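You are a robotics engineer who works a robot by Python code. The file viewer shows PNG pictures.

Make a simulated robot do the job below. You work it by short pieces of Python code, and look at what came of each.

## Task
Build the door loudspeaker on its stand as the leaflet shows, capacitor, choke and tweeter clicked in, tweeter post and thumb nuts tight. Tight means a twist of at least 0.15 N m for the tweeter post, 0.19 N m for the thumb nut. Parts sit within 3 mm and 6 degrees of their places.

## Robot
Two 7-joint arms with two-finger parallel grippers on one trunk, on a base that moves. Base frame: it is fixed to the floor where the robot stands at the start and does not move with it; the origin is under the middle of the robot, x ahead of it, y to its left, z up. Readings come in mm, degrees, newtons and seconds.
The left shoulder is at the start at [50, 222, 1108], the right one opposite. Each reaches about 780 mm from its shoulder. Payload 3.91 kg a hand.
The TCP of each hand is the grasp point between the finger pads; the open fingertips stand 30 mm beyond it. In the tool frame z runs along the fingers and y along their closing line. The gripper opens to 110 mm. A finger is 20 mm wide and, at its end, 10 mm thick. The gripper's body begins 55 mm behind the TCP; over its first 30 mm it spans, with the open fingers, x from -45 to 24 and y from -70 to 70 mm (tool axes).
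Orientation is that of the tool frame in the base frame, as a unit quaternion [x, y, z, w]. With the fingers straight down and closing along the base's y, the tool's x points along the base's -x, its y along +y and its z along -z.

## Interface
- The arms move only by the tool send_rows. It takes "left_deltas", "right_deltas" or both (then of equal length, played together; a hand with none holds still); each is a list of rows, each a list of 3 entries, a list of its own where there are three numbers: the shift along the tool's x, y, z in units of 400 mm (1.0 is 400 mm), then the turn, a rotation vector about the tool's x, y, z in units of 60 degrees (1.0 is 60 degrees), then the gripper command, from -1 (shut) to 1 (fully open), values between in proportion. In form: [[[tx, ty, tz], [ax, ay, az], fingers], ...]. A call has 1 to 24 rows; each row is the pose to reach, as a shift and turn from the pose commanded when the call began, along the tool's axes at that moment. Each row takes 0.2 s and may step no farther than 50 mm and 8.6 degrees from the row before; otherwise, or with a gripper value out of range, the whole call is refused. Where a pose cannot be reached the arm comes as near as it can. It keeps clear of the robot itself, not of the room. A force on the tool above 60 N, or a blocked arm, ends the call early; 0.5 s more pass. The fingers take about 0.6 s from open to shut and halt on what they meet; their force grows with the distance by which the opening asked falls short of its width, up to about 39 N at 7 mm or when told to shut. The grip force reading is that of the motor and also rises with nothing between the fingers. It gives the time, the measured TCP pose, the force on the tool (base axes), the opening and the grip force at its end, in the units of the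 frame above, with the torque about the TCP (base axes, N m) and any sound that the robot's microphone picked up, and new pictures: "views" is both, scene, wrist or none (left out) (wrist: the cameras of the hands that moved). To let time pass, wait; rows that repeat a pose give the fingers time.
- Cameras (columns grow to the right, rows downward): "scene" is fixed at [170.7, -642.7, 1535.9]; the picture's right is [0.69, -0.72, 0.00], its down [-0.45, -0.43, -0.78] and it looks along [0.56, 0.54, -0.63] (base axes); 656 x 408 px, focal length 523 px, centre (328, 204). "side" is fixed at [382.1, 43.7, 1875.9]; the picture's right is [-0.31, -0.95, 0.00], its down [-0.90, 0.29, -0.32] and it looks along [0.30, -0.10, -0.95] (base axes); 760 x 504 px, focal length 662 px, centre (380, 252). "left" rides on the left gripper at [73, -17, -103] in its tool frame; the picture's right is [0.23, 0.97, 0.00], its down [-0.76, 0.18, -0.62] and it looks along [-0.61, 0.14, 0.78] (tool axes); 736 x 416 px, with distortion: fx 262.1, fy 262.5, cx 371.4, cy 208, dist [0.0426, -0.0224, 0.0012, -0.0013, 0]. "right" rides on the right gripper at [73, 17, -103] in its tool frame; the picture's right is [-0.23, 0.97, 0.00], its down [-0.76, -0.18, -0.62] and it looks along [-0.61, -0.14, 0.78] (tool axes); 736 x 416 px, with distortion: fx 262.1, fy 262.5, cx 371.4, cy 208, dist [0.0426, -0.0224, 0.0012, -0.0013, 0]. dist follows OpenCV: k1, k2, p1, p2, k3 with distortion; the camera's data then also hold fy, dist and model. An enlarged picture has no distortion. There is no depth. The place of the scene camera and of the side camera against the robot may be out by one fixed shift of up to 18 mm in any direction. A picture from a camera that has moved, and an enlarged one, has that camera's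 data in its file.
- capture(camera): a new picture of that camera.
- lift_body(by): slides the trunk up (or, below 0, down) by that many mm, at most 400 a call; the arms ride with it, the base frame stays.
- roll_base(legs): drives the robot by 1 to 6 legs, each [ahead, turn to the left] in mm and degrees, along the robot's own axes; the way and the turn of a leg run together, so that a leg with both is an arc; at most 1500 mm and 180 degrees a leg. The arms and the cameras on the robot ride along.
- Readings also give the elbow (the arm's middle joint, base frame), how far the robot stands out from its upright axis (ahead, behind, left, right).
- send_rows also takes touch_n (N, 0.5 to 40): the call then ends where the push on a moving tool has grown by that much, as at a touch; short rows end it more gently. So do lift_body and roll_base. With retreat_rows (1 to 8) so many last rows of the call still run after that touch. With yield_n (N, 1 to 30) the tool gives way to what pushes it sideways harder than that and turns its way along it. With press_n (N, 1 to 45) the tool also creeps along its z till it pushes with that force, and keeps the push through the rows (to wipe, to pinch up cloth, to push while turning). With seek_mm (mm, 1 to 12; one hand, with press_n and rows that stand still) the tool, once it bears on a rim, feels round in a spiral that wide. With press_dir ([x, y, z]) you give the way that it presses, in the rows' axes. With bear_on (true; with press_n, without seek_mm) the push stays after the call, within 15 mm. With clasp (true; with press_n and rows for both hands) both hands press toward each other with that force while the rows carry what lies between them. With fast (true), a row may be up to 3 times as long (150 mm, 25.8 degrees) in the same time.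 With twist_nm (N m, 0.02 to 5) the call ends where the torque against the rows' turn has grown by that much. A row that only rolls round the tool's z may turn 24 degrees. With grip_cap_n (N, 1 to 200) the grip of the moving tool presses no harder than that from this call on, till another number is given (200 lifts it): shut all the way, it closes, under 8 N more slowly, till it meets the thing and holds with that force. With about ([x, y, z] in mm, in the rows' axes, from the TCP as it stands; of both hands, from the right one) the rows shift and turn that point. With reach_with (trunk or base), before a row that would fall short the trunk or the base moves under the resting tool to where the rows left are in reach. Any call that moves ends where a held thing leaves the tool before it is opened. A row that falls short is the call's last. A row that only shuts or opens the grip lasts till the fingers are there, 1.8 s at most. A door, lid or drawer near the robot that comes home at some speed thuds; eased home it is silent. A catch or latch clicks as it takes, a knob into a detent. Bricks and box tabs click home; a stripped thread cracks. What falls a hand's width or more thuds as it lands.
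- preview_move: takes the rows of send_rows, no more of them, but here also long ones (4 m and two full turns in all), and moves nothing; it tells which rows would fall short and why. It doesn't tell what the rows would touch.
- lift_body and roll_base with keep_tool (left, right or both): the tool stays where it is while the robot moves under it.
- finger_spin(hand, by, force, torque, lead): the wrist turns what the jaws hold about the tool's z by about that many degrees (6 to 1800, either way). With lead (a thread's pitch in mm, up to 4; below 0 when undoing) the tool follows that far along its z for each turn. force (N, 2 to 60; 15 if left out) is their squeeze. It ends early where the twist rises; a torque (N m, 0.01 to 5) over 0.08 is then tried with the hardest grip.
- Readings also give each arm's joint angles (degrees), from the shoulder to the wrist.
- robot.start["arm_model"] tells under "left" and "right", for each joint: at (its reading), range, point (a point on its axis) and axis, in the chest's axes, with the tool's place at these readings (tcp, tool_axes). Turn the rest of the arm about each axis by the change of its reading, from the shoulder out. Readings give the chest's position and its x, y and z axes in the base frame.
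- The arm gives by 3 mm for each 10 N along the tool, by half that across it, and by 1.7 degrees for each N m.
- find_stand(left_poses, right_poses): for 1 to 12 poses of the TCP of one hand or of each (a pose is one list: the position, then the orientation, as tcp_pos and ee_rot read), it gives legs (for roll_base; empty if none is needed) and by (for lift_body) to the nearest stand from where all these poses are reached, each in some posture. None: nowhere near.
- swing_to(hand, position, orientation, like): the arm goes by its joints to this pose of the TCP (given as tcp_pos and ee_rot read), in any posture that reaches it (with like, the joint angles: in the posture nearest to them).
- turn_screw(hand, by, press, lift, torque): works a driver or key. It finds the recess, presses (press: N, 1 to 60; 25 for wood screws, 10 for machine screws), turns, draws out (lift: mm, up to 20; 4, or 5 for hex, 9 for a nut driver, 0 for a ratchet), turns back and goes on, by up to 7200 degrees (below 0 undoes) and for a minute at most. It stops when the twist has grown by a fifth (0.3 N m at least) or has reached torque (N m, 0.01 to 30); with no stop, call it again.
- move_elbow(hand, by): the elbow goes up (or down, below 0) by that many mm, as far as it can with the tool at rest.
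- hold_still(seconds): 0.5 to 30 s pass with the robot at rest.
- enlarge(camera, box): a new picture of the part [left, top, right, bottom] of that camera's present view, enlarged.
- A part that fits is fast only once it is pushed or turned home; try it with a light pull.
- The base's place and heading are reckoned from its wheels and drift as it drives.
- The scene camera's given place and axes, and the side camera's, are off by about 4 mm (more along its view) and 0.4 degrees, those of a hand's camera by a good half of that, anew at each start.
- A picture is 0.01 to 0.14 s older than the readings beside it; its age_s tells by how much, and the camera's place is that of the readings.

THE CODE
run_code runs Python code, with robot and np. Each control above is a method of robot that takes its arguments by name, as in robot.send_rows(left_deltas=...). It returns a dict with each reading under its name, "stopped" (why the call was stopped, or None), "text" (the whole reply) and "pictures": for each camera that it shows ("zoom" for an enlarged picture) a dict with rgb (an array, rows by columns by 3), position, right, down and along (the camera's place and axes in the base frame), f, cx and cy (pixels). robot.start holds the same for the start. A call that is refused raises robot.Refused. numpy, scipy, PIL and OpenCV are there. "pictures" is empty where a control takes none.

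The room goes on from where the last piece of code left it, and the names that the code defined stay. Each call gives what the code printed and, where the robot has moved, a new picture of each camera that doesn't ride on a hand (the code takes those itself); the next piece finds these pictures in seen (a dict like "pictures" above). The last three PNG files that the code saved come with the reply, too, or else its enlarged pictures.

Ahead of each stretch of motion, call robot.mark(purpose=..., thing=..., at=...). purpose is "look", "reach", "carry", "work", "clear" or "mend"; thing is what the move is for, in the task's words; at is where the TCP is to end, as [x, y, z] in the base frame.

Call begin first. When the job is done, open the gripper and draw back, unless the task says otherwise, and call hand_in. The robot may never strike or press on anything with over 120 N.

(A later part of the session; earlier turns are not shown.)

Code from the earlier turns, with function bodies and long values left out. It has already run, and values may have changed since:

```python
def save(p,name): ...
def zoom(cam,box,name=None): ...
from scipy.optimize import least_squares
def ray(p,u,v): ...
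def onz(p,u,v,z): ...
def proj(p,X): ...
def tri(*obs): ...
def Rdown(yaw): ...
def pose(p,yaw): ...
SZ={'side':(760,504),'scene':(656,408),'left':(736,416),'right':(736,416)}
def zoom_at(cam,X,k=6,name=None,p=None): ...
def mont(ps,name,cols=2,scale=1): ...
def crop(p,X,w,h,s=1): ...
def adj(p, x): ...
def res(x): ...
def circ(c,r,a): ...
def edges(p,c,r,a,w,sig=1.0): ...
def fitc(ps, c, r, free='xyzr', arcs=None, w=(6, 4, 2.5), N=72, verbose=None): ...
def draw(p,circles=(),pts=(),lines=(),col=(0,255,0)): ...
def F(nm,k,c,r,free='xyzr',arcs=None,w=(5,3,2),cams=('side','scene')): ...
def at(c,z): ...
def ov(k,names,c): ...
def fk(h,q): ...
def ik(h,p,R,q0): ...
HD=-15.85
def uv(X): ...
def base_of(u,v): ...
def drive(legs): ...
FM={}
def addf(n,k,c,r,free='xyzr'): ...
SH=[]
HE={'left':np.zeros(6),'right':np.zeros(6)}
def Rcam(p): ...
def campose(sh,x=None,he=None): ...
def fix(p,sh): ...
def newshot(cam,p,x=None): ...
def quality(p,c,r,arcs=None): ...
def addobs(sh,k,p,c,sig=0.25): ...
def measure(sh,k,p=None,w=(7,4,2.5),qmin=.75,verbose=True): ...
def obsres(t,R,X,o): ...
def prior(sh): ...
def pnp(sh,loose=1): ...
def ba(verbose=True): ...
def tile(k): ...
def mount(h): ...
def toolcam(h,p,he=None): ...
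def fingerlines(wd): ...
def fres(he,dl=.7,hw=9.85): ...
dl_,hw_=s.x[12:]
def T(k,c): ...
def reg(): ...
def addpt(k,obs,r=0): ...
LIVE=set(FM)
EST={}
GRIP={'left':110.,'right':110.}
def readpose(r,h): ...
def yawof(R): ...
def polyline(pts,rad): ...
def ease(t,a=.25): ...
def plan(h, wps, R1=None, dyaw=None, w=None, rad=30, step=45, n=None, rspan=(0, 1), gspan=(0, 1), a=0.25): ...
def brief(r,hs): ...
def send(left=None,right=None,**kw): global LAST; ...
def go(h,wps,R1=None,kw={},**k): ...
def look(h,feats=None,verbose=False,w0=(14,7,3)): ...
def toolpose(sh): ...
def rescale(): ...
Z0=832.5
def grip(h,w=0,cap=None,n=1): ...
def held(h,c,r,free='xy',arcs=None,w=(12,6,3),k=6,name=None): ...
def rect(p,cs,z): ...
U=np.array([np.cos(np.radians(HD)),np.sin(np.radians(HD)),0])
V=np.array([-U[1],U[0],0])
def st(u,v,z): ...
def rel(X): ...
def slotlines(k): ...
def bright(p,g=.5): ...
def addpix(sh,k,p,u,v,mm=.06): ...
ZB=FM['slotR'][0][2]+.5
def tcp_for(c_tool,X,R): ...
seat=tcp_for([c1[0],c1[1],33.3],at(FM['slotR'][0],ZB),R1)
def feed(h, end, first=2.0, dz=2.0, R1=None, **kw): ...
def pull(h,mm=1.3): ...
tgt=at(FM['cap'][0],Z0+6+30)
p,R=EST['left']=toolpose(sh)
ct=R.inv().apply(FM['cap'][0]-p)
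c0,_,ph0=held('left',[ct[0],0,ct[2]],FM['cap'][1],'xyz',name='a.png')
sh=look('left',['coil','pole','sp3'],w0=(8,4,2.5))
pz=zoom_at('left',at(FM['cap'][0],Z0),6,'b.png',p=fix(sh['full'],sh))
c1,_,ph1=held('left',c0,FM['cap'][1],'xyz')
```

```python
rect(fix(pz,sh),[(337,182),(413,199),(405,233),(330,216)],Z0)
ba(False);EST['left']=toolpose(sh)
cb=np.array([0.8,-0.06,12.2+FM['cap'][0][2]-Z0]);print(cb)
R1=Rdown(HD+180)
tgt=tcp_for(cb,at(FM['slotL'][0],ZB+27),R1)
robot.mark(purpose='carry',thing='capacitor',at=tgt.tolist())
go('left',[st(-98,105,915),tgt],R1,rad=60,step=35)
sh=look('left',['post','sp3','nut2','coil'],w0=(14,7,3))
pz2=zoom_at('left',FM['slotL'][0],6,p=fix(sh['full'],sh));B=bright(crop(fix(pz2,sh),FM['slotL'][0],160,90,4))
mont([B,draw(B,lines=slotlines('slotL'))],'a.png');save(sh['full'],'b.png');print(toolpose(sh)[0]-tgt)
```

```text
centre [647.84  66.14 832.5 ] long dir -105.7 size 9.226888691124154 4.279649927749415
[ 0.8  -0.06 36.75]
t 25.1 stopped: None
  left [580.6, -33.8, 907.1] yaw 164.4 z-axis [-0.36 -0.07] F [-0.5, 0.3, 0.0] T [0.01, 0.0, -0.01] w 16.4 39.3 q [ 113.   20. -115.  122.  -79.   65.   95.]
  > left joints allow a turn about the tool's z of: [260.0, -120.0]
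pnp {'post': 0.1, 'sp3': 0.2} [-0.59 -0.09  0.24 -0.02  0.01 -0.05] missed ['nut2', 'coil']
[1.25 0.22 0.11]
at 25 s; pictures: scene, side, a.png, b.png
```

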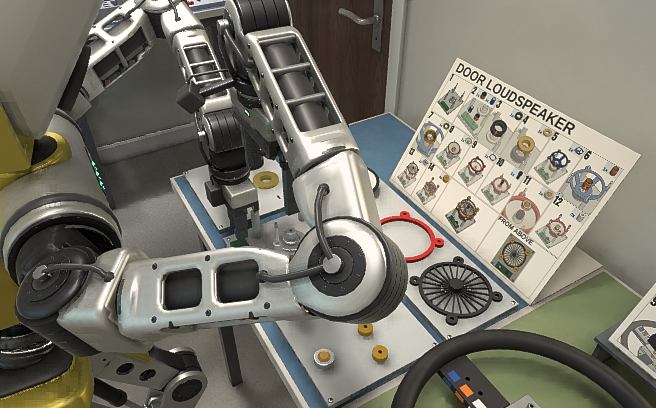

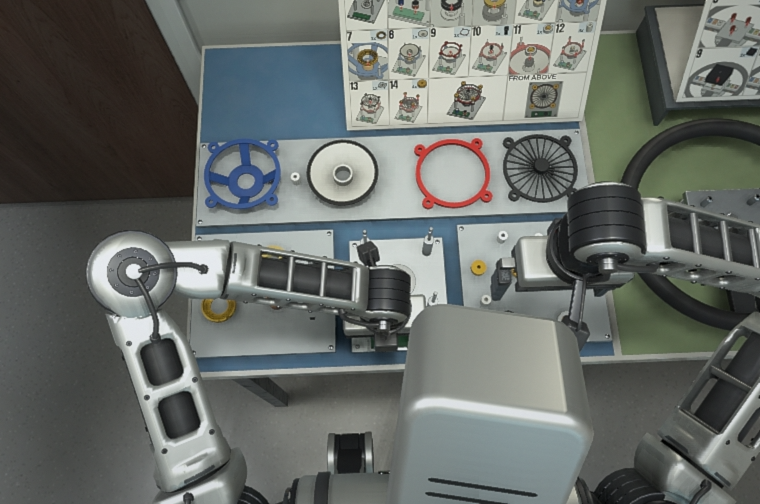

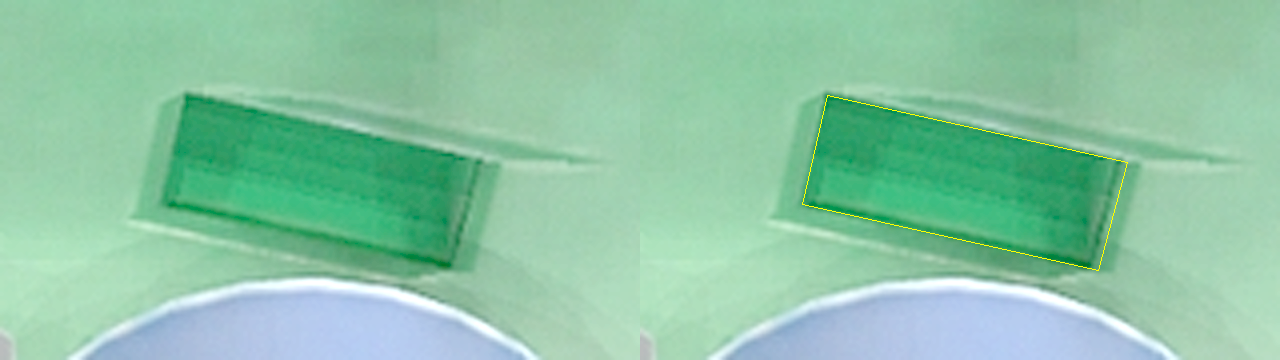

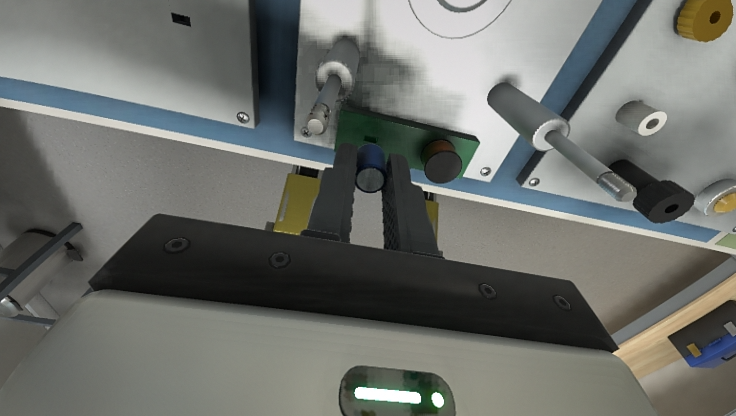

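```python
addpix(sh,'slotL',B,321,181);print(pnp(sh))
for k in('studNL','studNR'):measure(sh,k,w=(8,4,2.5),qmin=.6)
mont([draw(fix(sh['z'][k],sh),[FM[k]]) for k in('studNL','studNR')],'b.png')
ba();EST['left']=toolpose(sh);print(EST['left'][0]-tgt)
tgt=tcp_for(cb,at(FM['slotL'][0],ZB+11),R1)
go('left',[tgt],R1,step=9)
sh=look('left',['post','sp3','studNL','studNR'],True,w0=(14,7,3));p,R=toolpose(sh);print(p+R.apply(cb)-FM['slotL'][0],yawof(R))
save(sh['full'],'a.png')
```

```text
{'post': np.float64(0.2), 'sp3': np.float64(0.2), 'slotL': np.float64(0.1)}
   studNL q 0.95 dd 0.039 
   studNR q 0.87 dd 0.033 
HE {'left': array([ 1.15,  0.68,  1.17,  0.1 , -0.15, -0.15]), 'right': array([-0.31, -0.48, -0.95,  0.12,  0.04,  0.13])} sd [0.21 0.21 0.32 0.06 0.06 0.07 0.33 0.31 0.35 0.1  0.1  0.09]
0 side [ 4.73 -9.78 -5.19  0.16 -0.14 -0.13] n 36 med 0.3 {}
1 scene [  6.46 -10.7   -5.84  -0.09   0.18   0.16] n 35 med 0.2 {}
10 left [ 0.1  -0.44 -0.08 -0.01 -0.02  0.01] n 2 med 0.1 {}
11 left [ 0.3   0.36  0.59  0.02 -0.01  0.04] n 3 med 0.1 {}
12 left [-0.01  0.07  0.26  0.03  0.01  0.07] n 3 med 0.1 {}
13 left [-0.94  0.38 -0.32  0.06  0.03 -0.02] n 2 med 0.2 {}
14 left [-0.48 -0.35  0.26  0.03  0.03 -0.06] n 5 med 0.2 {}
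[1.33 0.07 0.16]
t 25.8 stopped: None
  left [578.8, -33.1, 889.9] yaw 164.3 z-axis [-0.07  0.36] F [-0.1, 0.1, 0.1] T [-0.01, 0.01, 0.03] w 16.4 39.3 q [ 111.   19. -116.  122.  -82.   64.   96.]
  > left joints allow a turn about the tool's z of: [270.0, -110.0]
   post q 0.93 dd -0.021 
   sp3 q 1.00 dd 0.005 
   studNL q 0.88 dd 0.049 
   studNR q 0.10 dd -0.164 rejected
pnp {'post': 0.1, 'sp3': 0.1, 'studNL': 0.0} [ 0.77 -0.7   0.39 -0.06 -0.02  0.03] missed ['studNR']
[ 0.29  0.54 11.42] 164.2689281863143
at 26 s; pictures: scene, side, b.png, a.png
```

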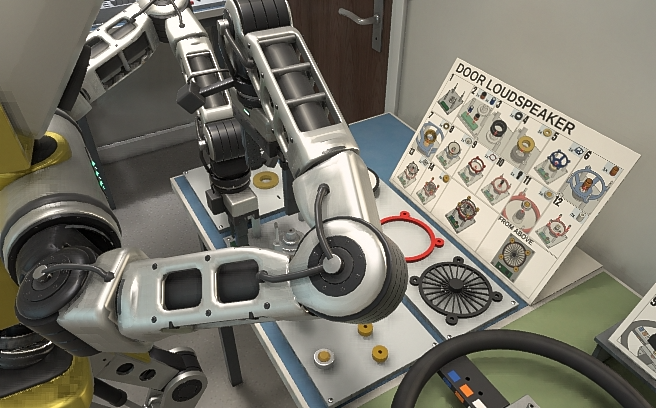

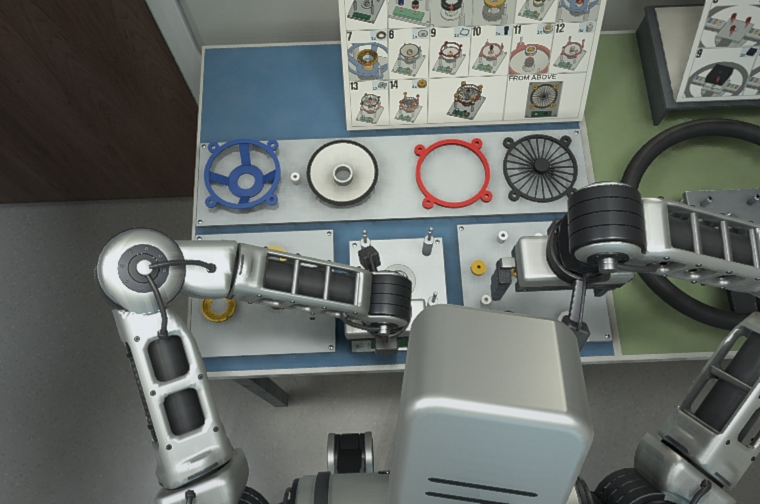

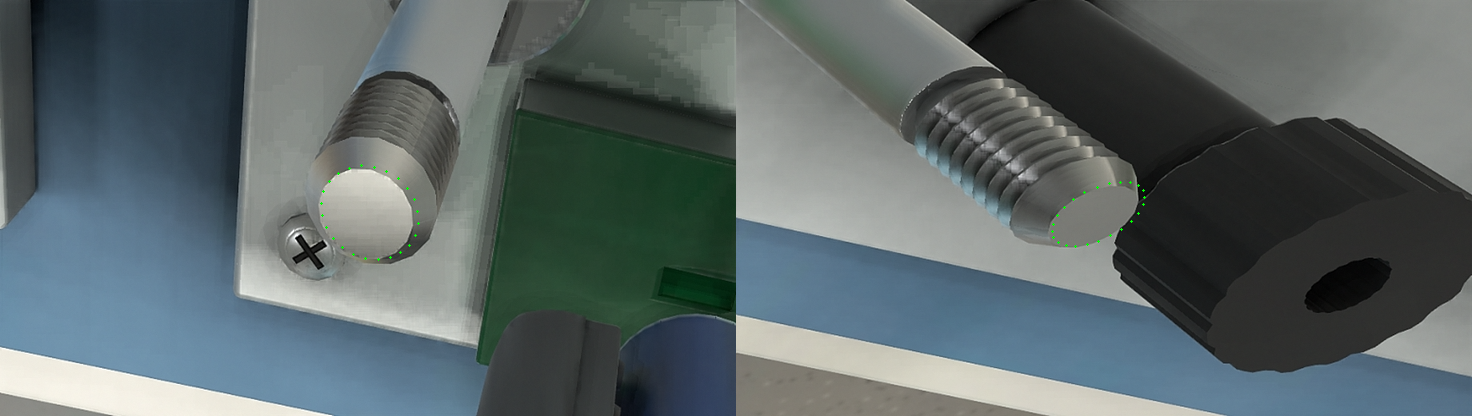

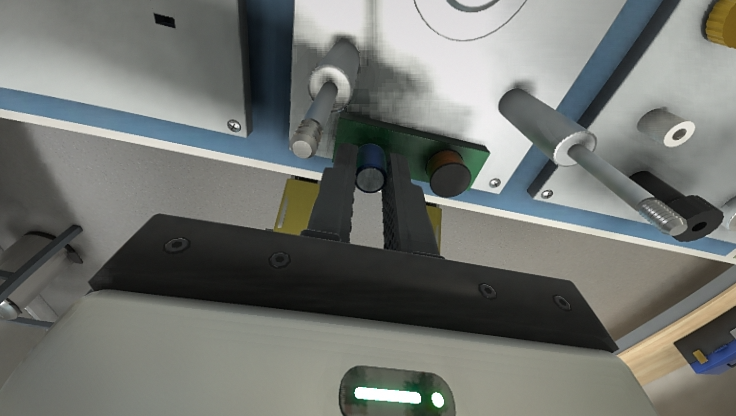

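```python
for j in('FL','FR','NL','NR'):FM['stud'+j][1]=2.04
for k in('post','pole','nut1','nut2','nut3','nut4'):FM[k][1]*=1.021
EST['left']=toolpose(sh);R=EST['left'][1]
seat=tcp_for(cb,at(FM['slotL'][0],ZB),R)
robot.mark(purpose='work',thing='capacitor',at=seat.tolist())
feed('left',seat-[0,0,1.5],first=1,touch_n=6)
sh=look('left',['sp3','studNL'],w0=(14,7,3));p,R=toolpose(sh);print(p+R.apply(cb)-at(FM['slotL'][0],ZB))
c2,_,ph=held('left',c1,FM['cap'][1],'xyz',k=4,name='a.png')
```

```text
t 27.5 stopped: stopped in row 6 (left hand): the force on the tool changed by as much as was asked; the commanded pose now lies on the row's line, as far along as the tool got
  left [579.8, -33.0, 884.2] yaw 164.3 z-axis [0.13 0.1 ] F [-0.4, 0.1, -3.4] T [-0.02, -0.02, -0.01] w 16.4 39.7 q [ 111.   19. -117.  122.  -83.   63.   97.]
  > left joints allow a turn about the tool's z of: [270.0, -110.0]
  > stopped in row 6 (left hand): the force on the tool changed by as much as was asked; the commanded pose now lies on the row's line, as far along as the tool got
pnp {'sp3': 0.1, 'studNL': 0.0} [ 0.09  0.71 -0.48  0.04 -0.   -0.02] missed []
[ 0.15 -0.58  5.09]
held [ 1.03 -0.09 12.01] dia 13.87 n 72 med 0.23
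at 28 s; pictures: scene, side, a.png
```

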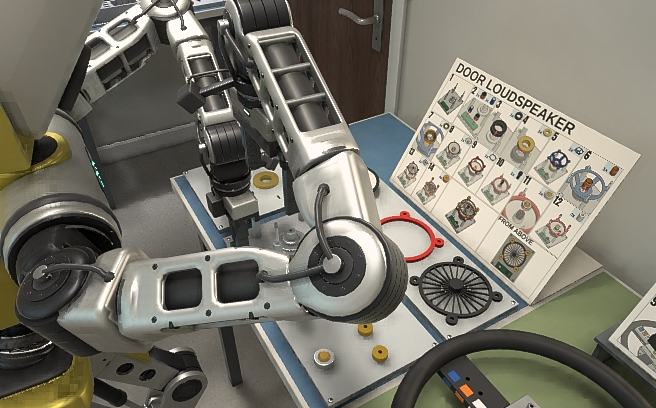

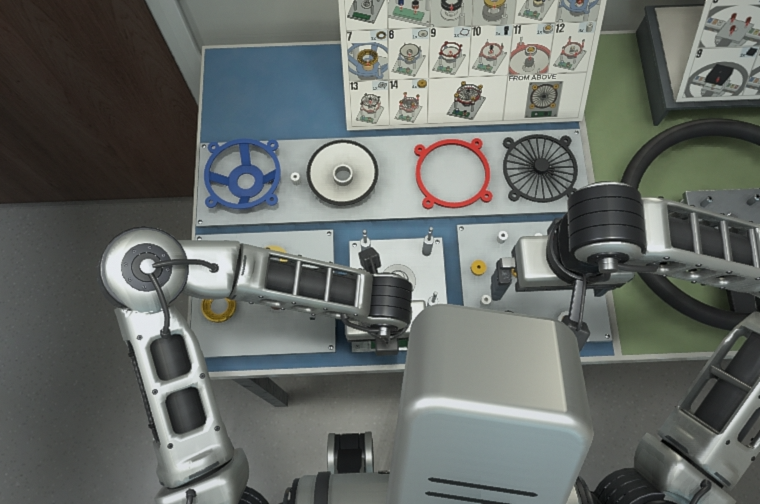

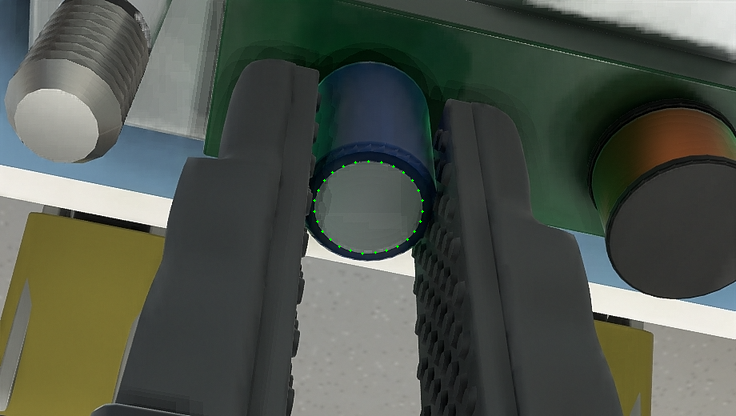

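```python
EST['left']=(p+[0,0,.8],R)
feed('left',seat-[0,0.15,4],first=1,dz=1.5,touch_n=18)
sh=look('left',['sp3','studNL'],w0=(14,7,3));p,R=toolpose(sh);print(p+R.apply(cb)-at(FM['slotL'][0],ZB))
c2,_,ph=held('left',c1,FM['cap'][1],'xyz',k=4,name='a.png')
```

```text
t 29.3 stopped: None
  left [579.5, -34.3, 880.8] yaw 164.4 z-axis [ 0.34 -0.05] F [-0.2, 0.7, 12.3] T [0.04, 0.06, 0.0] w 16.4 39.5 q [ 110.   18. -117.  122.  -84.   63.   98.]
  > left joints allow a turn about the tool's z of: [270.0, -100.0]
  > heard: snap
pnp {'sp3': 0.0} [ 0.06 -0.2   0.22 -0.02  0.    0.01] missed ['studNL']
[0.5  0.42 1.79]
held [ 1.01 -0.11 12.03] dia 13.87 n 72 med 0.24
at 29 s; pictures: scene, side, a.png
```

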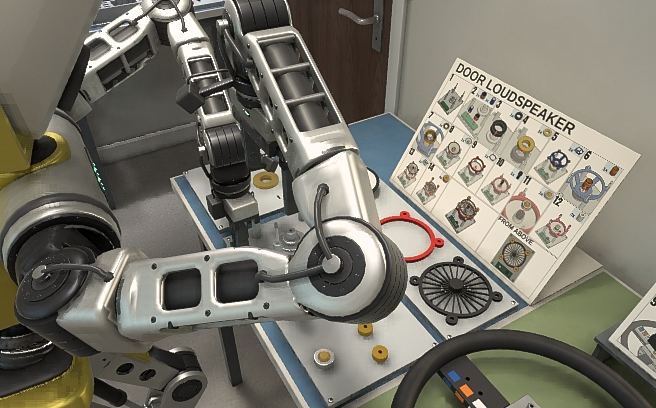

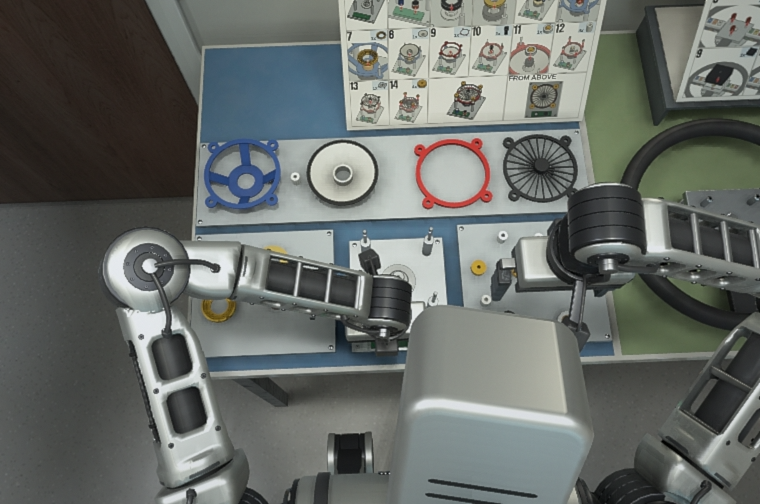

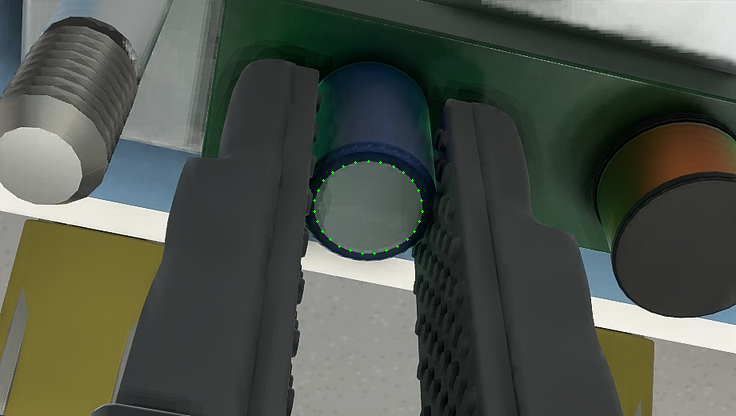

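```python
measure(sh,'studNL',w=(40,20,8,3),qmin=.6);print(pnp(sh));p,R=EST['left']=toolpose(sh);print(p+R.apply(cb)-at(FM['slotL'][0],ZB))
r=pull('left',12.3*.27+1.4)
sh=look('left',['sp3','studNL'],True,w0=(40,20,8,3));p,R=toolpose(sh);print(p+R.apply(cb)-at(FM['slotL'][0],ZB))
save(draw(fix(sh['z']['studNL'],sh),[FM['studNL']]),'a.png')
```

```text
studNL q 0.88 dd -0.031 
{'sp3': np.float64(0.2), 'studNL': np.float64(0.2)}
[ 0.43 -0.39  1.08]
t 29.9 stopped: None
  left [579.7, -34.3, 880.8] yaw 164.3 z-axis [0.24 0.08] F [0.7, -1.4, -0.1] T [-0.01, 0.0, 0.01] w 16.4 39.4 q [ 110.   18. -117.  122.  -84.   63.   98.]
  > left joints allow a turn about the tool's z of: [270.0, -110.0]
   sp3 q 1.00 dd 0.010 
   studNL q 0.90 dd 0.007 
pnp {'sp3': 0.2, 'studNL': 0.2} [ 0.93  0.33  0.82 -0.08  0.02 -0.03] missed []
[ 0.21 -0.48  0.63]
at 30 s; pictures: scene, side, a.png
```

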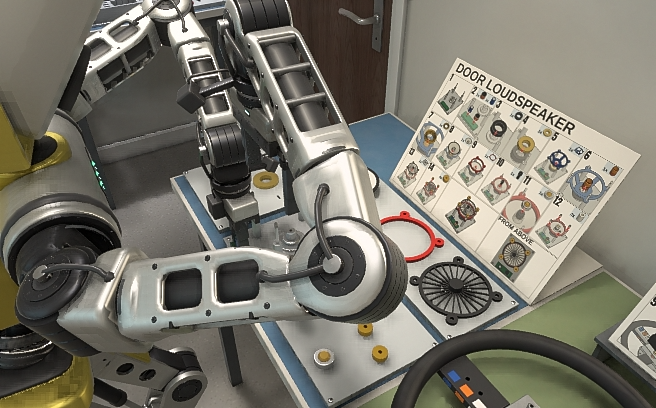

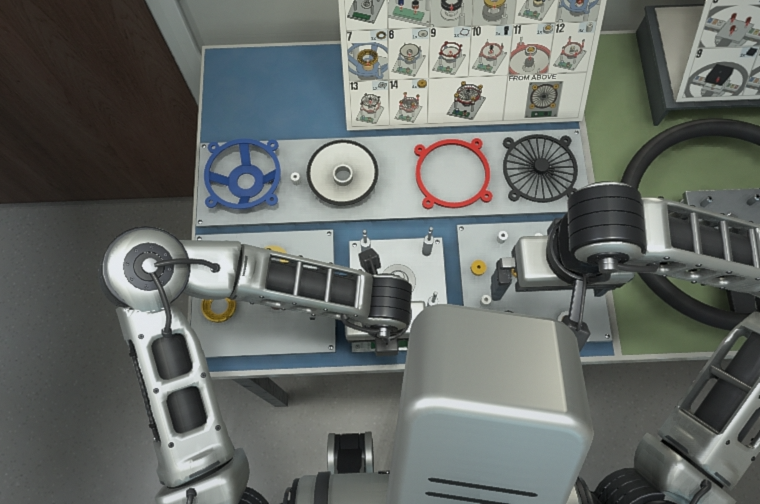

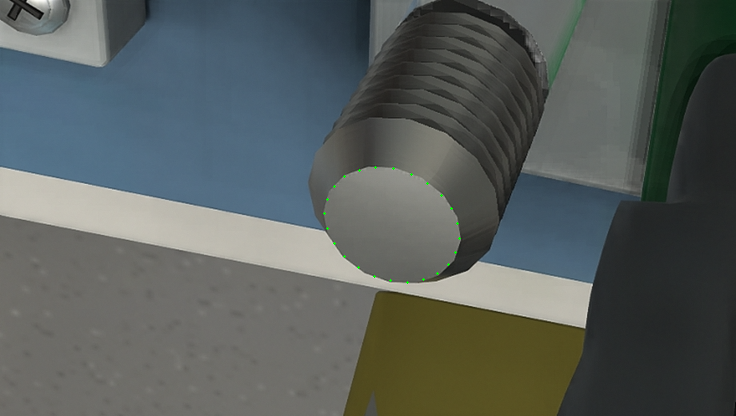

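```python
r=pull('left',1.6)
sh=look('left',['sp3','studNL'],w0=(40,20,8,3));p,R=toolpose(sh);print(p+R.apply(cb)-at(FM['slotL'][0],ZB))
save(sh['full'],'a.png')
```

```text
t 30.6 stopped: None
  left [579.6, -34.2, 880.9] yaw 164.3 z-axis [ 0.34 -0.05] F [2.3, -2.0, -5.8] T [-0.11, -0.07, 0.0] w 16.4 39.1 q [ 110.   19. -117.  122.  -84.   63.   98.]
  > left joints allow a turn about the tool's z of: [270.0, -110.0]
pnp {'sp3': 0.2, 'studNL': 0.2} [ 0.94  0.33  0.86 -0.08  0.02 -0.03] missed []
[ 0.19 -0.44  0.72]
at 31 s; pictures: scene, side, a.png
```

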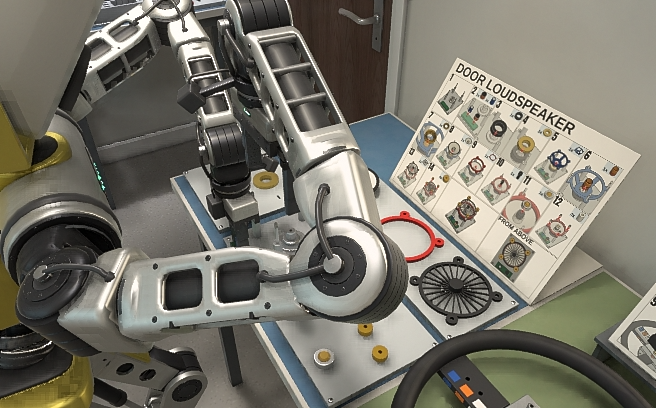

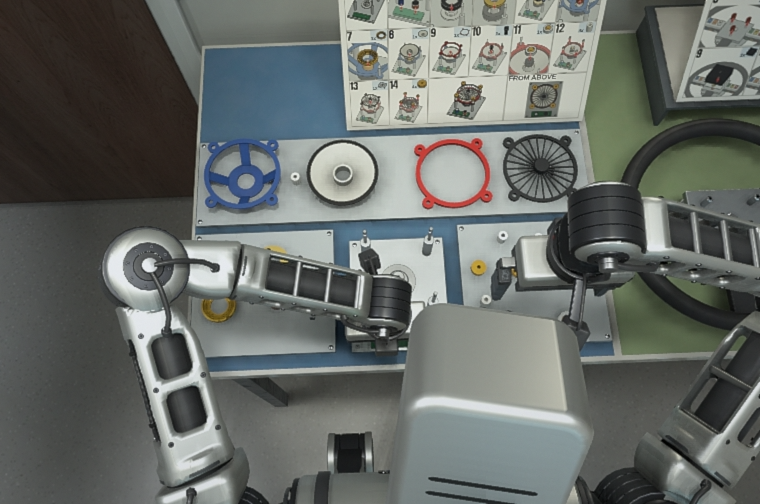

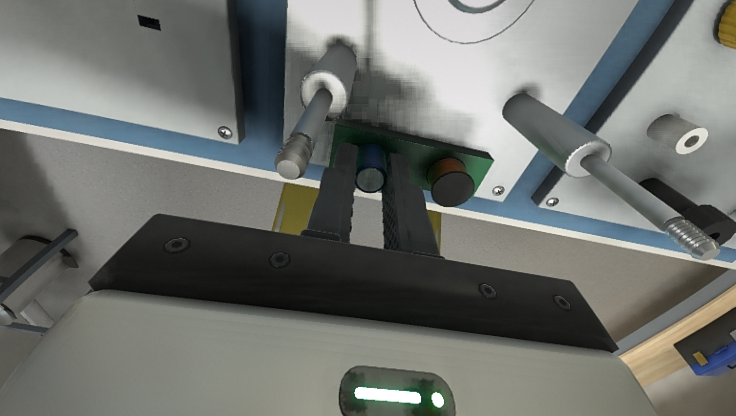

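```python
EST['left']=(p+[0,0,1.4],R)
robot.mark(purpose='clear',thing='capacitor',at=at(p,915).tolist())
grip('left',27)
RD=Rdown(HD+135)
tgt=at(FM['magnet'][0],905)
robot.mark(purpose='reach',thing='magnet',at=tgt.tolist())
rows=plan('left',[at(p,922),st(-98,115,928),at(tgt,922)-30*V-20*U,tgt],RD,w=72,rad=[22,60,40],gspan=(.45,.9),rspan=(.35,.95),step=45);print(len(rows))
send(left=rows)
sh=look('left',['magnet','plate','coil','spider'],True,w0=(14,7,3));p,R=toolpose(sh);print(p-tgt)
save(sh['full'],'a.png')
```

```text
t 31.6 stopped: None
  left [579.5, -34.3, 880.9] yaw 164.3 z-axis [0.24 0.08] F [-0.9, 0.5, -0.6] T [-0.01, 0.0, -0.01] w 27.3 0.1 q [ 110.   18. -117.  122.  -84.   63.   98.]
  > left joints allow a turn about the tool's z of: [270.0, -110.0]
11
t 34.2 stopped: None
  left [782.4, 181.9, 905.1] yaw 118.7 z-axis [-0.1   0.06] F [0.4, 0.2, -0.1] T [0.0, 0.0, 0.03] w 72.1 0.1 q [ 112.   57. -122.  100.  -80.   76.   -7.]
  > left joints allow a turn about the tool's z of: [160.0, -180.0]
   magnet q 0.97 dd -0.009 
   plate q 1.00 dd -0.012 
   coil q 1.00 dd -0.015 
   spider q 0.68 dd -0.010 rejected
pnp {'magnet': 0.3, 'plate': 1.0, 'coil': 0.9} [-1.27 -0.47 -1.48 -0.07 -0.02 -0.07] missed ['spider']
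[ 1.26 -1.11  0.79]
at 34 s; pictures: scene, side, a.png
```

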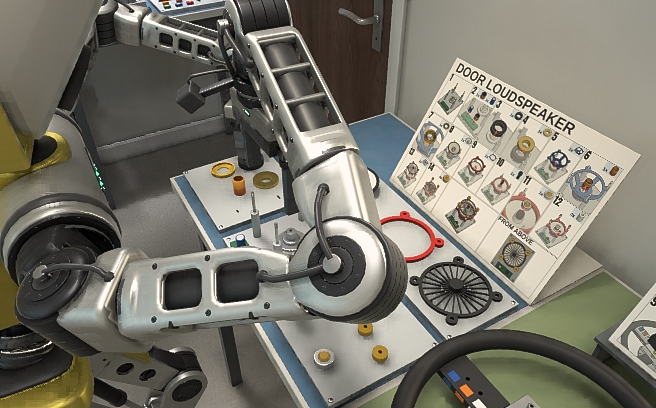

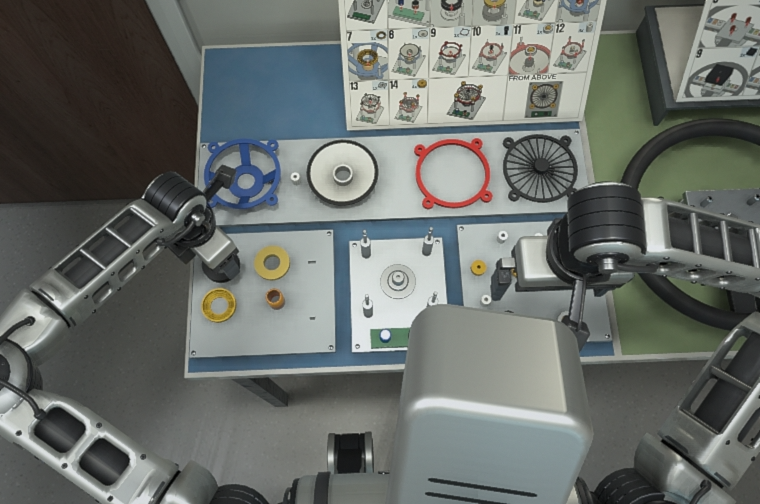

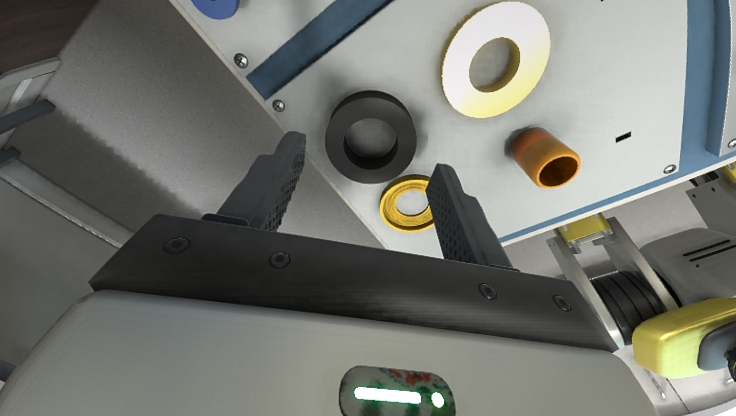

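```python
def addobs(sh,k,p,c,sig=0.25,r=None):
    X=(c-p['position'])@Rcam(p);L=np.linalg.norm(X)
    ss=1e3 if r is None else np.hypot(.3/(p['f']*r/X[2]),.001)
    sh['obs'][k]=(X[0]/X[2],X[1]/X[2],sig/p['f']+0.05/X[2],0 if r is None else np.log(L/r),ss)
def measure(sh,k,p=None,w=(7,4,2.5),qmin=.75,verbose=True,arcs=None):
    c,r=FM[k][:2];cam=sh['cam'];full=fix(sh['full'],sh)
    if p is None:
        if k not in sh['z']:
            Xc=(c-full['position'])@Rcam(full)
            if Xc[2]<20 or abs(Xc[0]/Xc[2])>1.5 or abs(Xc[1]/Xc[2])>.9:return None
            uvs=proj(full,circ(c,r,np.linspace(0,6.28,16)));W,H=SZ[cam]
            if uvs[:,0].min()<3 or uvs[:,0].max()>W-3 or uvs[:,1].min()<3 or uvs[:,1].max()>H-3:return None
            kk=min(6,H/(np.ptp(uvs[:,1])*1.3+14),W/(np.ptp(uvs[:,0])*1.3+14))
            sh['z'][k]=zoom_at(cam,c,max(kk,1.05),p=full)
        p=sh['z'][k]
    p=fix(p,sh);best=None
    for ww in(w,(4,2.5),(25,12,6,3)):
        try:c1,_=fitc(p,c,r,'xyz',[arcs] if arcs else None,w=ww)
        except Exception as e:continue
        q=quality(p,c1,r);dd=np.linalg.norm(c1-p['position'])/np.linalg.norm(c-p['position'])-1
        if abs(dd)<.05 and (best is None or q>best[0]):best=(q,dd,c1)
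        if best and best[0]>.85:break
    good=best is not None and best[0]>=qmin
    if good:addobs(sh,k,p,best[2],r=r)
    else:sh['obs'].pop(k,None)
    if verbose:print('  ',k,'none' if best is None else 'q %.2f dd %.3f'%best[:2],'' if good else 'rejected')
    return good
for j,s_ in enumerate(SH):
    for k in list(s_['obs']):
        o=s_['obs'][k];s_['obs'][k]=tuple(o[:3])+(0,1e3)
        if j>=2 and k in s_['z']:
            keep=s_['obs'][k]
            if not measure(s_,k,w=(4,2.5),verbose=False):s_['obs'][k]=keep
def obsres(t,R,X,o,r):
    Y=(X-t)@R;return np.c_[(Y[:,:2]/Y[:,2:]-o[:,:2])/o[:,2:3],(np.log(np.linalg.norm(Y,axis=1)/np.maximum(r,.1))-o[:,3])/o[:,4]].ravel()
def prior(sh):return np.array([1.]*3+[.12]*3) if sh['cam'] in HE else np.array([12]*3+[.6]*3)
def pnp(sh,loose=1):
    ks=list(sh['obs']);X=np.array([FM[k][0] for k in ks]);o=np.array([sh['obs'][k] for k in ks]);rr=np.array([FM[k][1] for k in ks])
    def f(x):
        r=obsres(*campose(sh,x),X,o,rr);return np.r_[np.sign(r)*np.sqrt(8*(np.sqrt(1+r*r/4)-1)),x/prior(sh)/loose]
    s=least_squares(f,sh['x']);sh['x']=s.x;sh['cov']=np.linalg.inv(s.jac.T@s.jac)
    return dict(zip(ks,np.linalg.norm(s.fun[:-6].reshape(-1,3),axis=1).round(1).tolist()))
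def ba(verbose=True):
    from scipy.sparse import lil_matrix
    ks=sorted({k for sh in SH for k in sh['obs']});ix={k:i for i,k in enumerate(ks)};X0=np.array([np.r_[FM[k][0],FM[k][1]] for k in ks]);n=4*len(ks)
    SS=[s for s in SH if s['obs']]
    I=[np.array([ix[k] for k in sh['obs']],int) for sh in SS];O=[np.array(list(sh['obs'].values())).reshape(-1,5) for sh in SS]
    hp=np.array([2.3]*3+[.23]*3)
    def blk(j,y):
        X=y[:n].reshape(-1,4);sh=SS[j];x=y[n+12+6*j:n+18+6*j];he={'left':y[n:n+6],'right':y[n+6:n+12]}.get(sh['cam'])
        r=obsres(*campose(sh,x,he),X[I[j],:3],O[j],X[I[j],3]);return np.r_[np.sign(r)*np.sqrt(8*(np.sqrt(1+r*r/4)-1)),x/prior(sh)]
    def rest(y):
        X=y[:n].reshape(-1,4);he={'left':y[n:n+6],'right':y[n+6:n+12]}
        return np.concatenate([fres(he,dl_,hw_),he['left']/hp,he['right']/hp,((X-X0)/[30,30,30,1]).ravel()]+[e(lambda k:X[ix[k],:3]) for e in EXTRA2])
    blocks=[(lambda y,j=j:blk(j,y),np.r_[(4*I[j][:,None]+np.arange(4)).ravel(),n+np.arange(12),n+12+6*j+np.arange(6)]) for j in range(len(SS))]+[(rest,np.arange(n+12))]
    y=np.concatenate([X0.ravel(),HE['left'],HE['right']]+[sh['x'] for sh in SS])
    for it in range(6):
        H=np.zeros((len(y),len(y)));g=np.zeros(len(y))
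        for fn,id_ in blocks:
            r=fn(y);J=np.empty((len(r),len(id_)))
            for a,i in enumerate(id_):y2=y.copy();y2[i]+=1e-4;J[:,a]=(fn(y2)-r)/1e-4
            H[np.ix_(id_,id_)]+=J.T@J;g[id_]+=J.T@r
        d=-np.linalg.solve(H,g);y+=d
        if np.abs(d).max()<.01:break
    for k in ks:FM[k][0]=y[4*ix[k]:4*ix[k]+3].copy();FM[k][1]=float(y[4*ix[k]+3])
    HE['left']=y[n:n+6].copy();HE['right']=y[n+6:n+12].copy()
    for j,sh in enumerate(SS):sh['x']=y[n+12+6*j:n+18+6*j].copy()
    if verbose:
        print('HE',HE)
        for j,sh in enumerate(SS):
            if verbose==2 or j>=len(SS)-4:
                r=np.abs(blk(j,y)[:-6]).reshape(-1,3).max(1);print(j,sh['cam'],sh['x'],'n',len(r),'med %.1f'%np.median(r),{k:round(float(v),1) for k,v in zip(sh['obs'],r) if v>2.5})
def level(g):
    out=[]
    for grp in(['studFL','studFR','studNL','studNR'],['nut1','nut2','nut3','nut4'],['sp1','sp2','sp3','sp4'],['bFL','bFR','bNL','bNR']):
        z=np.array([g(k)[2] for k in grp]);out+=list((z-z.mean())/.1)
    return np.r_[out,(np.mean([g('stud'+j) for j in('FL','FR','NL','NR')],0)-g('pole'))[:2]/.05]
EXTRA2=[level]
ba(2);rescale()
for k in('choke','cap','magnet','plate','coil','spider','sp1','nut1','pole','post','slotL','slotR','studFL','studFR','studNL','studNR'):print(k,FM[k][0],round(FM[k][1],2))
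print(toolpose(sh)[0]-at(FM['magnet'][0],905))
```

```text
HE {'left': array([ 1.12,  0.63,  1.16,  0.09, -0.14, -0.13]), 'right': array([-0.35, -0.45, -0.97,  0.13,  0.05,  0.12])}
0 side [  4.3  -10.15  -4.47   0.19  -0.15  -0.13] n 36 med 0.2 {}
1 scene [  6.09 -11.23  -5.35  -0.08   0.19   0.16] n 35 med 0.2 {}
2 left [-0.15  0.33  0.51 -0.01  0.02  0.02] n 23 med 0.3 {}
3 right [-0.19  0.15  0.1   0.07  0.01 -0.05] n 27 med 0.4 {}
4 left [ 0.23 -0.19 -0.41 -0.12  0.03 -0.01] n 7 med 0.3 {}
5 left [ 0.41  0.5   0.34  0.02 -0.01 -0.01] n 1 med 0.1 {}
6 left [-0.45 -0.39 -0.34  0.06 -0.   -0.  ] n 5 med 0.3 {}
7 left [ 0.2  -0.46 -0.32 -0.02 -0.03 -0.01] n 5 med 0.2 {}
8 left [ 0.69  0.69  0.19 -0.    0.02 -0.02] n 3 med 0.2 {}
9 left [ 0.08 -0.35 -0.11 -0.01 -0.01  0.  ] n 2 med 0.1 {}
10 left [-0.   -0.45 -0.16 -0.01 -0.01  0.  ] n 2 med 0.1 {}
11 left [ 0.22  0.48  0.62  0.04 -0.02  0.06] n 3 med 0.3 {}
12 left [-0.1   0.24  0.23  0.04  0.01  0.1 ] n 3 med 0.4 {}
13 left [-1.04  0.43 -0.47  0.05  0.02 -0.02] n 2 med 0.1 {}
14 left [-0.65 -0.36  0.33  0.06  0.01 -0.05] n 5 med 0.2 {}
15 left [ 0.56 -0.66  0.38 -0.04 -0.04  0.05] n 3 med 0.1 {}
16 left [-0.05  0.66 -0.37  0.09 -0.02 -0.02] n 2 med 0.2 {}
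17 left [-0.29 -0.85 -0.8  -0.1   0.03 -0.01] n 2 med 0.3 {}
18 left [ 0.78  0.31  0.89 -0.03  0.02 -0.03] n 2 med 0.1 {}
19 left [ 0.79  0.31  0.93 -0.04  0.02 -0.03] n 2 med 0.1 {}
20 left [-1.1  -0.24 -1.45 -0.05  0.01 -0.05] n 3 med 0.4 {}
diag 141.35615497331915
choke [739.05  40.2  850.17] 12.01
cap [647.69  66.22 856.97] 6.96
magnet [779.63 182.5  847.77] 29.95
plate [756.88 102.65 839.85] 13.96
coil [691.26 112.51 869.85] 10.45
spider [714.6  203.03 839.75] 24.94
sp1 [ 678.49 -270.32  851.9 ] 7.49
nut1 [ 641.67 -214.61  845.86] 3.2
pole [662.3  -83.43 861.86] 3.18
post [ 542.17 -220.64  879.82] 3.7
slotL [579.75 -33.93 842.77] 0.0
slotR [566.61 -80.03 842.7 ] 0.0
studFL [724.07 -49.08 940.76] 2.04
studFR [ 696.69 -145.14  940.79] 2.04
studNL [627.91 -21.71 940.8 ] 2.07
studNR [ 600.57 -117.81  940.79] 2.07
[ 1.32 -1.18  0.86]
at 34 s; pictures: none, as the robot has not moved
```

```python
Z0=831.8
EST['left']=toolpose(sh)
tgt=at(FM['magnet'][0],Z0+4+30)
robot.mark(purpose='reach',thing='magnet',at=tgt.tolist())
go('left',[tgt],RD,step=16)
sh=look('left',['plate','coil'],w0=(14,7,3));p,R=EST['left']=toolpose(sh);ct=R.inv().apply(FM['magnet'][0]-p);print('magnet in tool',ct)
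assert abs(ct[0])<2.5 and abs(ct[1])<2.5
grip('left',0,cap=25)
c0,_,ph0=held('left',[ct[0],0,ct[2]],18,'xyr',k=3,name='a.png')
LIVE.discard('magnet')
cb=c0+[0,0,16]
tgt=tcp_for(cb,at(FM['pole'][0],FM['pole'][0][2]+12),RD)
robot.mark(purpose='carry',thing='magnet',at=tgt.tolist())
rows=plan('left',[at(p,995),at(tgt,995),tgt],RD,rad=[90,38],step=42);print(len(rows))
f,L=polyline([p,at(p,995),at(tgt,995),tgt],[90,38]);print([rel(f(t)).round() for t in np.linspace(.4,1,13)])
```

```text
t 35.5 stopped: None
  left [778.6, 183.8, 864.5] yaw 119.3 z-axis [-0.2   0.12] F [-0.4, 0.7, -0.8] T [0.01, 0.0, 0.0] w 72.1 0.1 q [ 109.   56. -125.  100.  -83.   70.   -6.]
  > left joints allow a turn about the tool's z of: [160.0, -180.0]
pnp {'plate': 0.1, 'coil': 0.3} [-0.82 -0.05  0.33 -0.01  0.03 -0.02] missed []
magnet in tool [ 0.87 -0.23 17.34]
t 36.2 stopped: None
  left [779.4, 182.7, 865.3] yaw 119.3 z-axis [-0.2   0.12] F [0.1, 0.4, -0.7] T [-0.06, 0.02, 0.0] w 59.4 22.0 q [ 109.   56. -125.  100.  -83.   70.   -6.]
  > left joints allow a turn about the tool's z of: [160.0, -180.0]
held [ 1.29 -0.25 17.34] dia 35.52 n 66 med 0.20
15
[array([ 27., 201., 995.]), array([ 24., 178., 995.]), array([ 21., 156., 995.]), array([ 18., 133., 995.]), array([ 14., 110., 995.]), array([ 11.,  87., 995.]), array([  8.,  65., 995.]), array([  5.,  42., 995.]), array([  2.,  19., 992.]), array([ -1.,   4., 976.]), array([ -1.,   1., 953.]), array([ -1.,   1., 930.]), array([ -1.,   1., 907.])]
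at 36 s; pictures: scene, side, a.png
```

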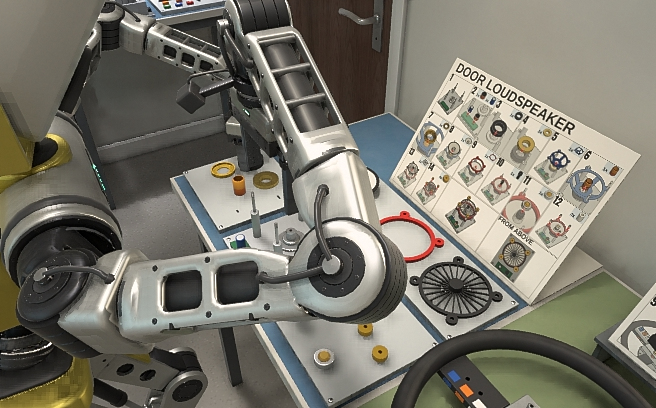

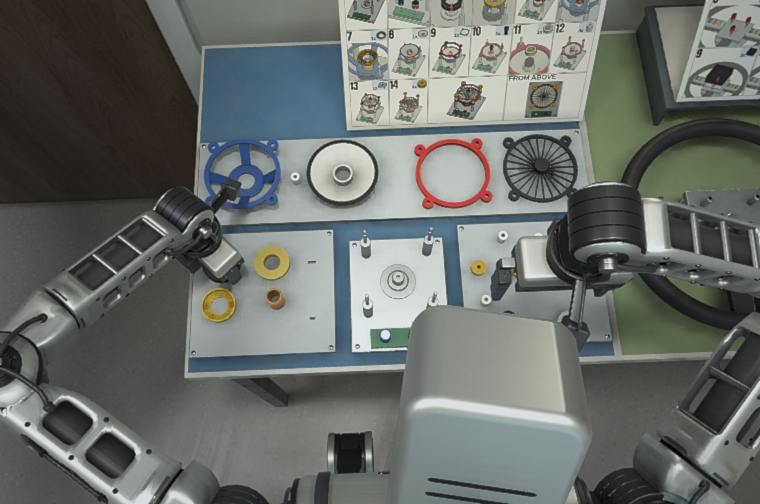

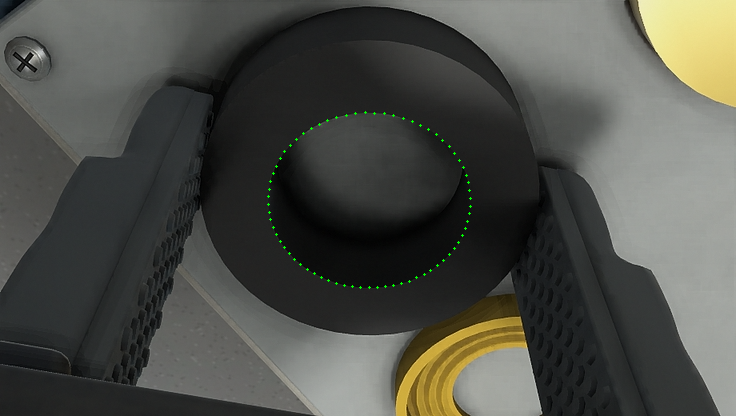

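```python
send(left=rows)
STUDS=['studFL','studFR','studNL','studNR']
sh=look('left',STUDS+['sp3','post','coil','nut1'],True,w0=(20,10,4));p,R=toolpose(sh)
c1,r1,ph1=held('left',c0,17.9,'xyz',k=3,name='b.png');c1o,r1,ph1=held('left',c0,29.95,'xyz',k=3)
print(p+R.apply(cb)-FM['pole'][0]);save(sh['full'],'a.png')
```

```text
t 39.7 stopped: None
  left [659.9, -81.6, 907.7] yaw 119.3 z-axis [-0.2   0.12] F [0.3, -0.8, -0.9] T [-0.01, -0.01, 0.04] w 59.5 21.3 q [ 110.   14. -115.   99.  -73.   68.   33.]
  > left joints allow a turn about the tool's z of: [200.0, -160.0]
   studFL q 0.77 dd -0.008 
   studFR q 0.13 dd -0.013 rejected
   studNL none rejected
   studNR q 0.60 dd 0.025 rejected
   sp3 q 1.00 dd 0.001 
   post q 0.87 dd -0.000 
   coil none rejected
pnp {'studFL': 1.5, 'sp3': 0.5, 'post': 0.4} [-0.2  -0.21  0.56 -0.02  0.04  0.06] missed ['studFR', 'studNL', 'studNR', 'coil', 'nut1']
held [ 0.85 -0.14 18.09] dia 35.80 n 64 med 0.23
held [ 0.55 -0.09 18.68] dia 59.90 n 68 med 0.16
[-0.71 -0.73 12.36]
at 40 s; pictures: scene, side, b.png, a.png
```

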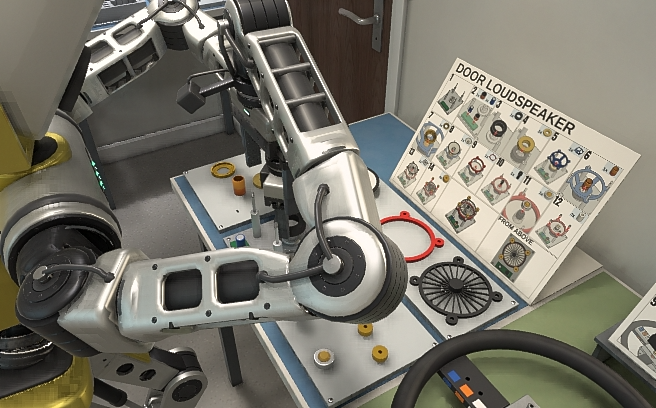

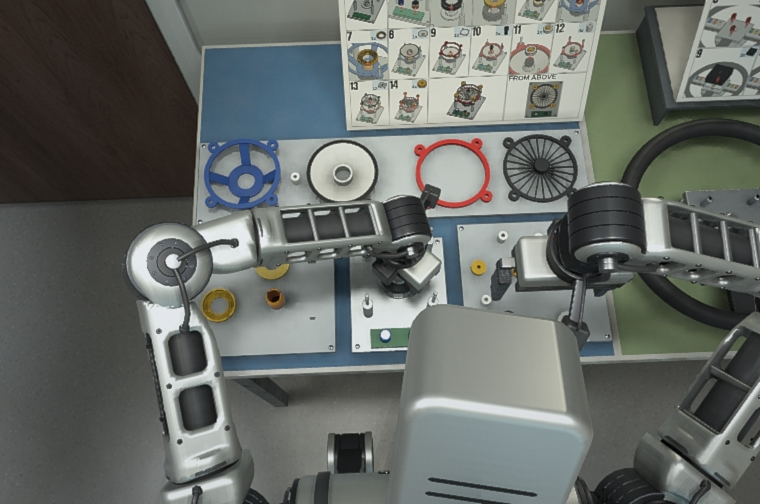

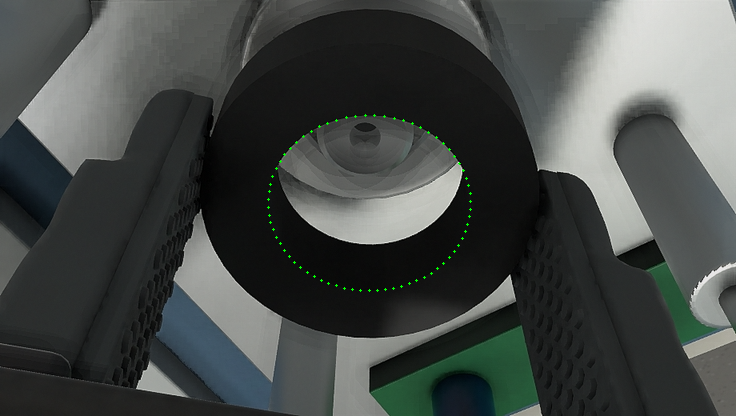

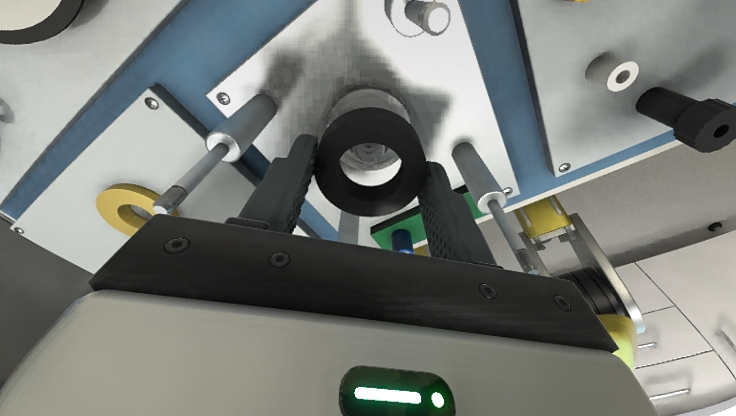

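```python
mont([draw(fix(sh['z'][k],sh),[FM[k]]) for k in STUDS],'a.png')
```

```text
at 40 s; pictures: a.png
```

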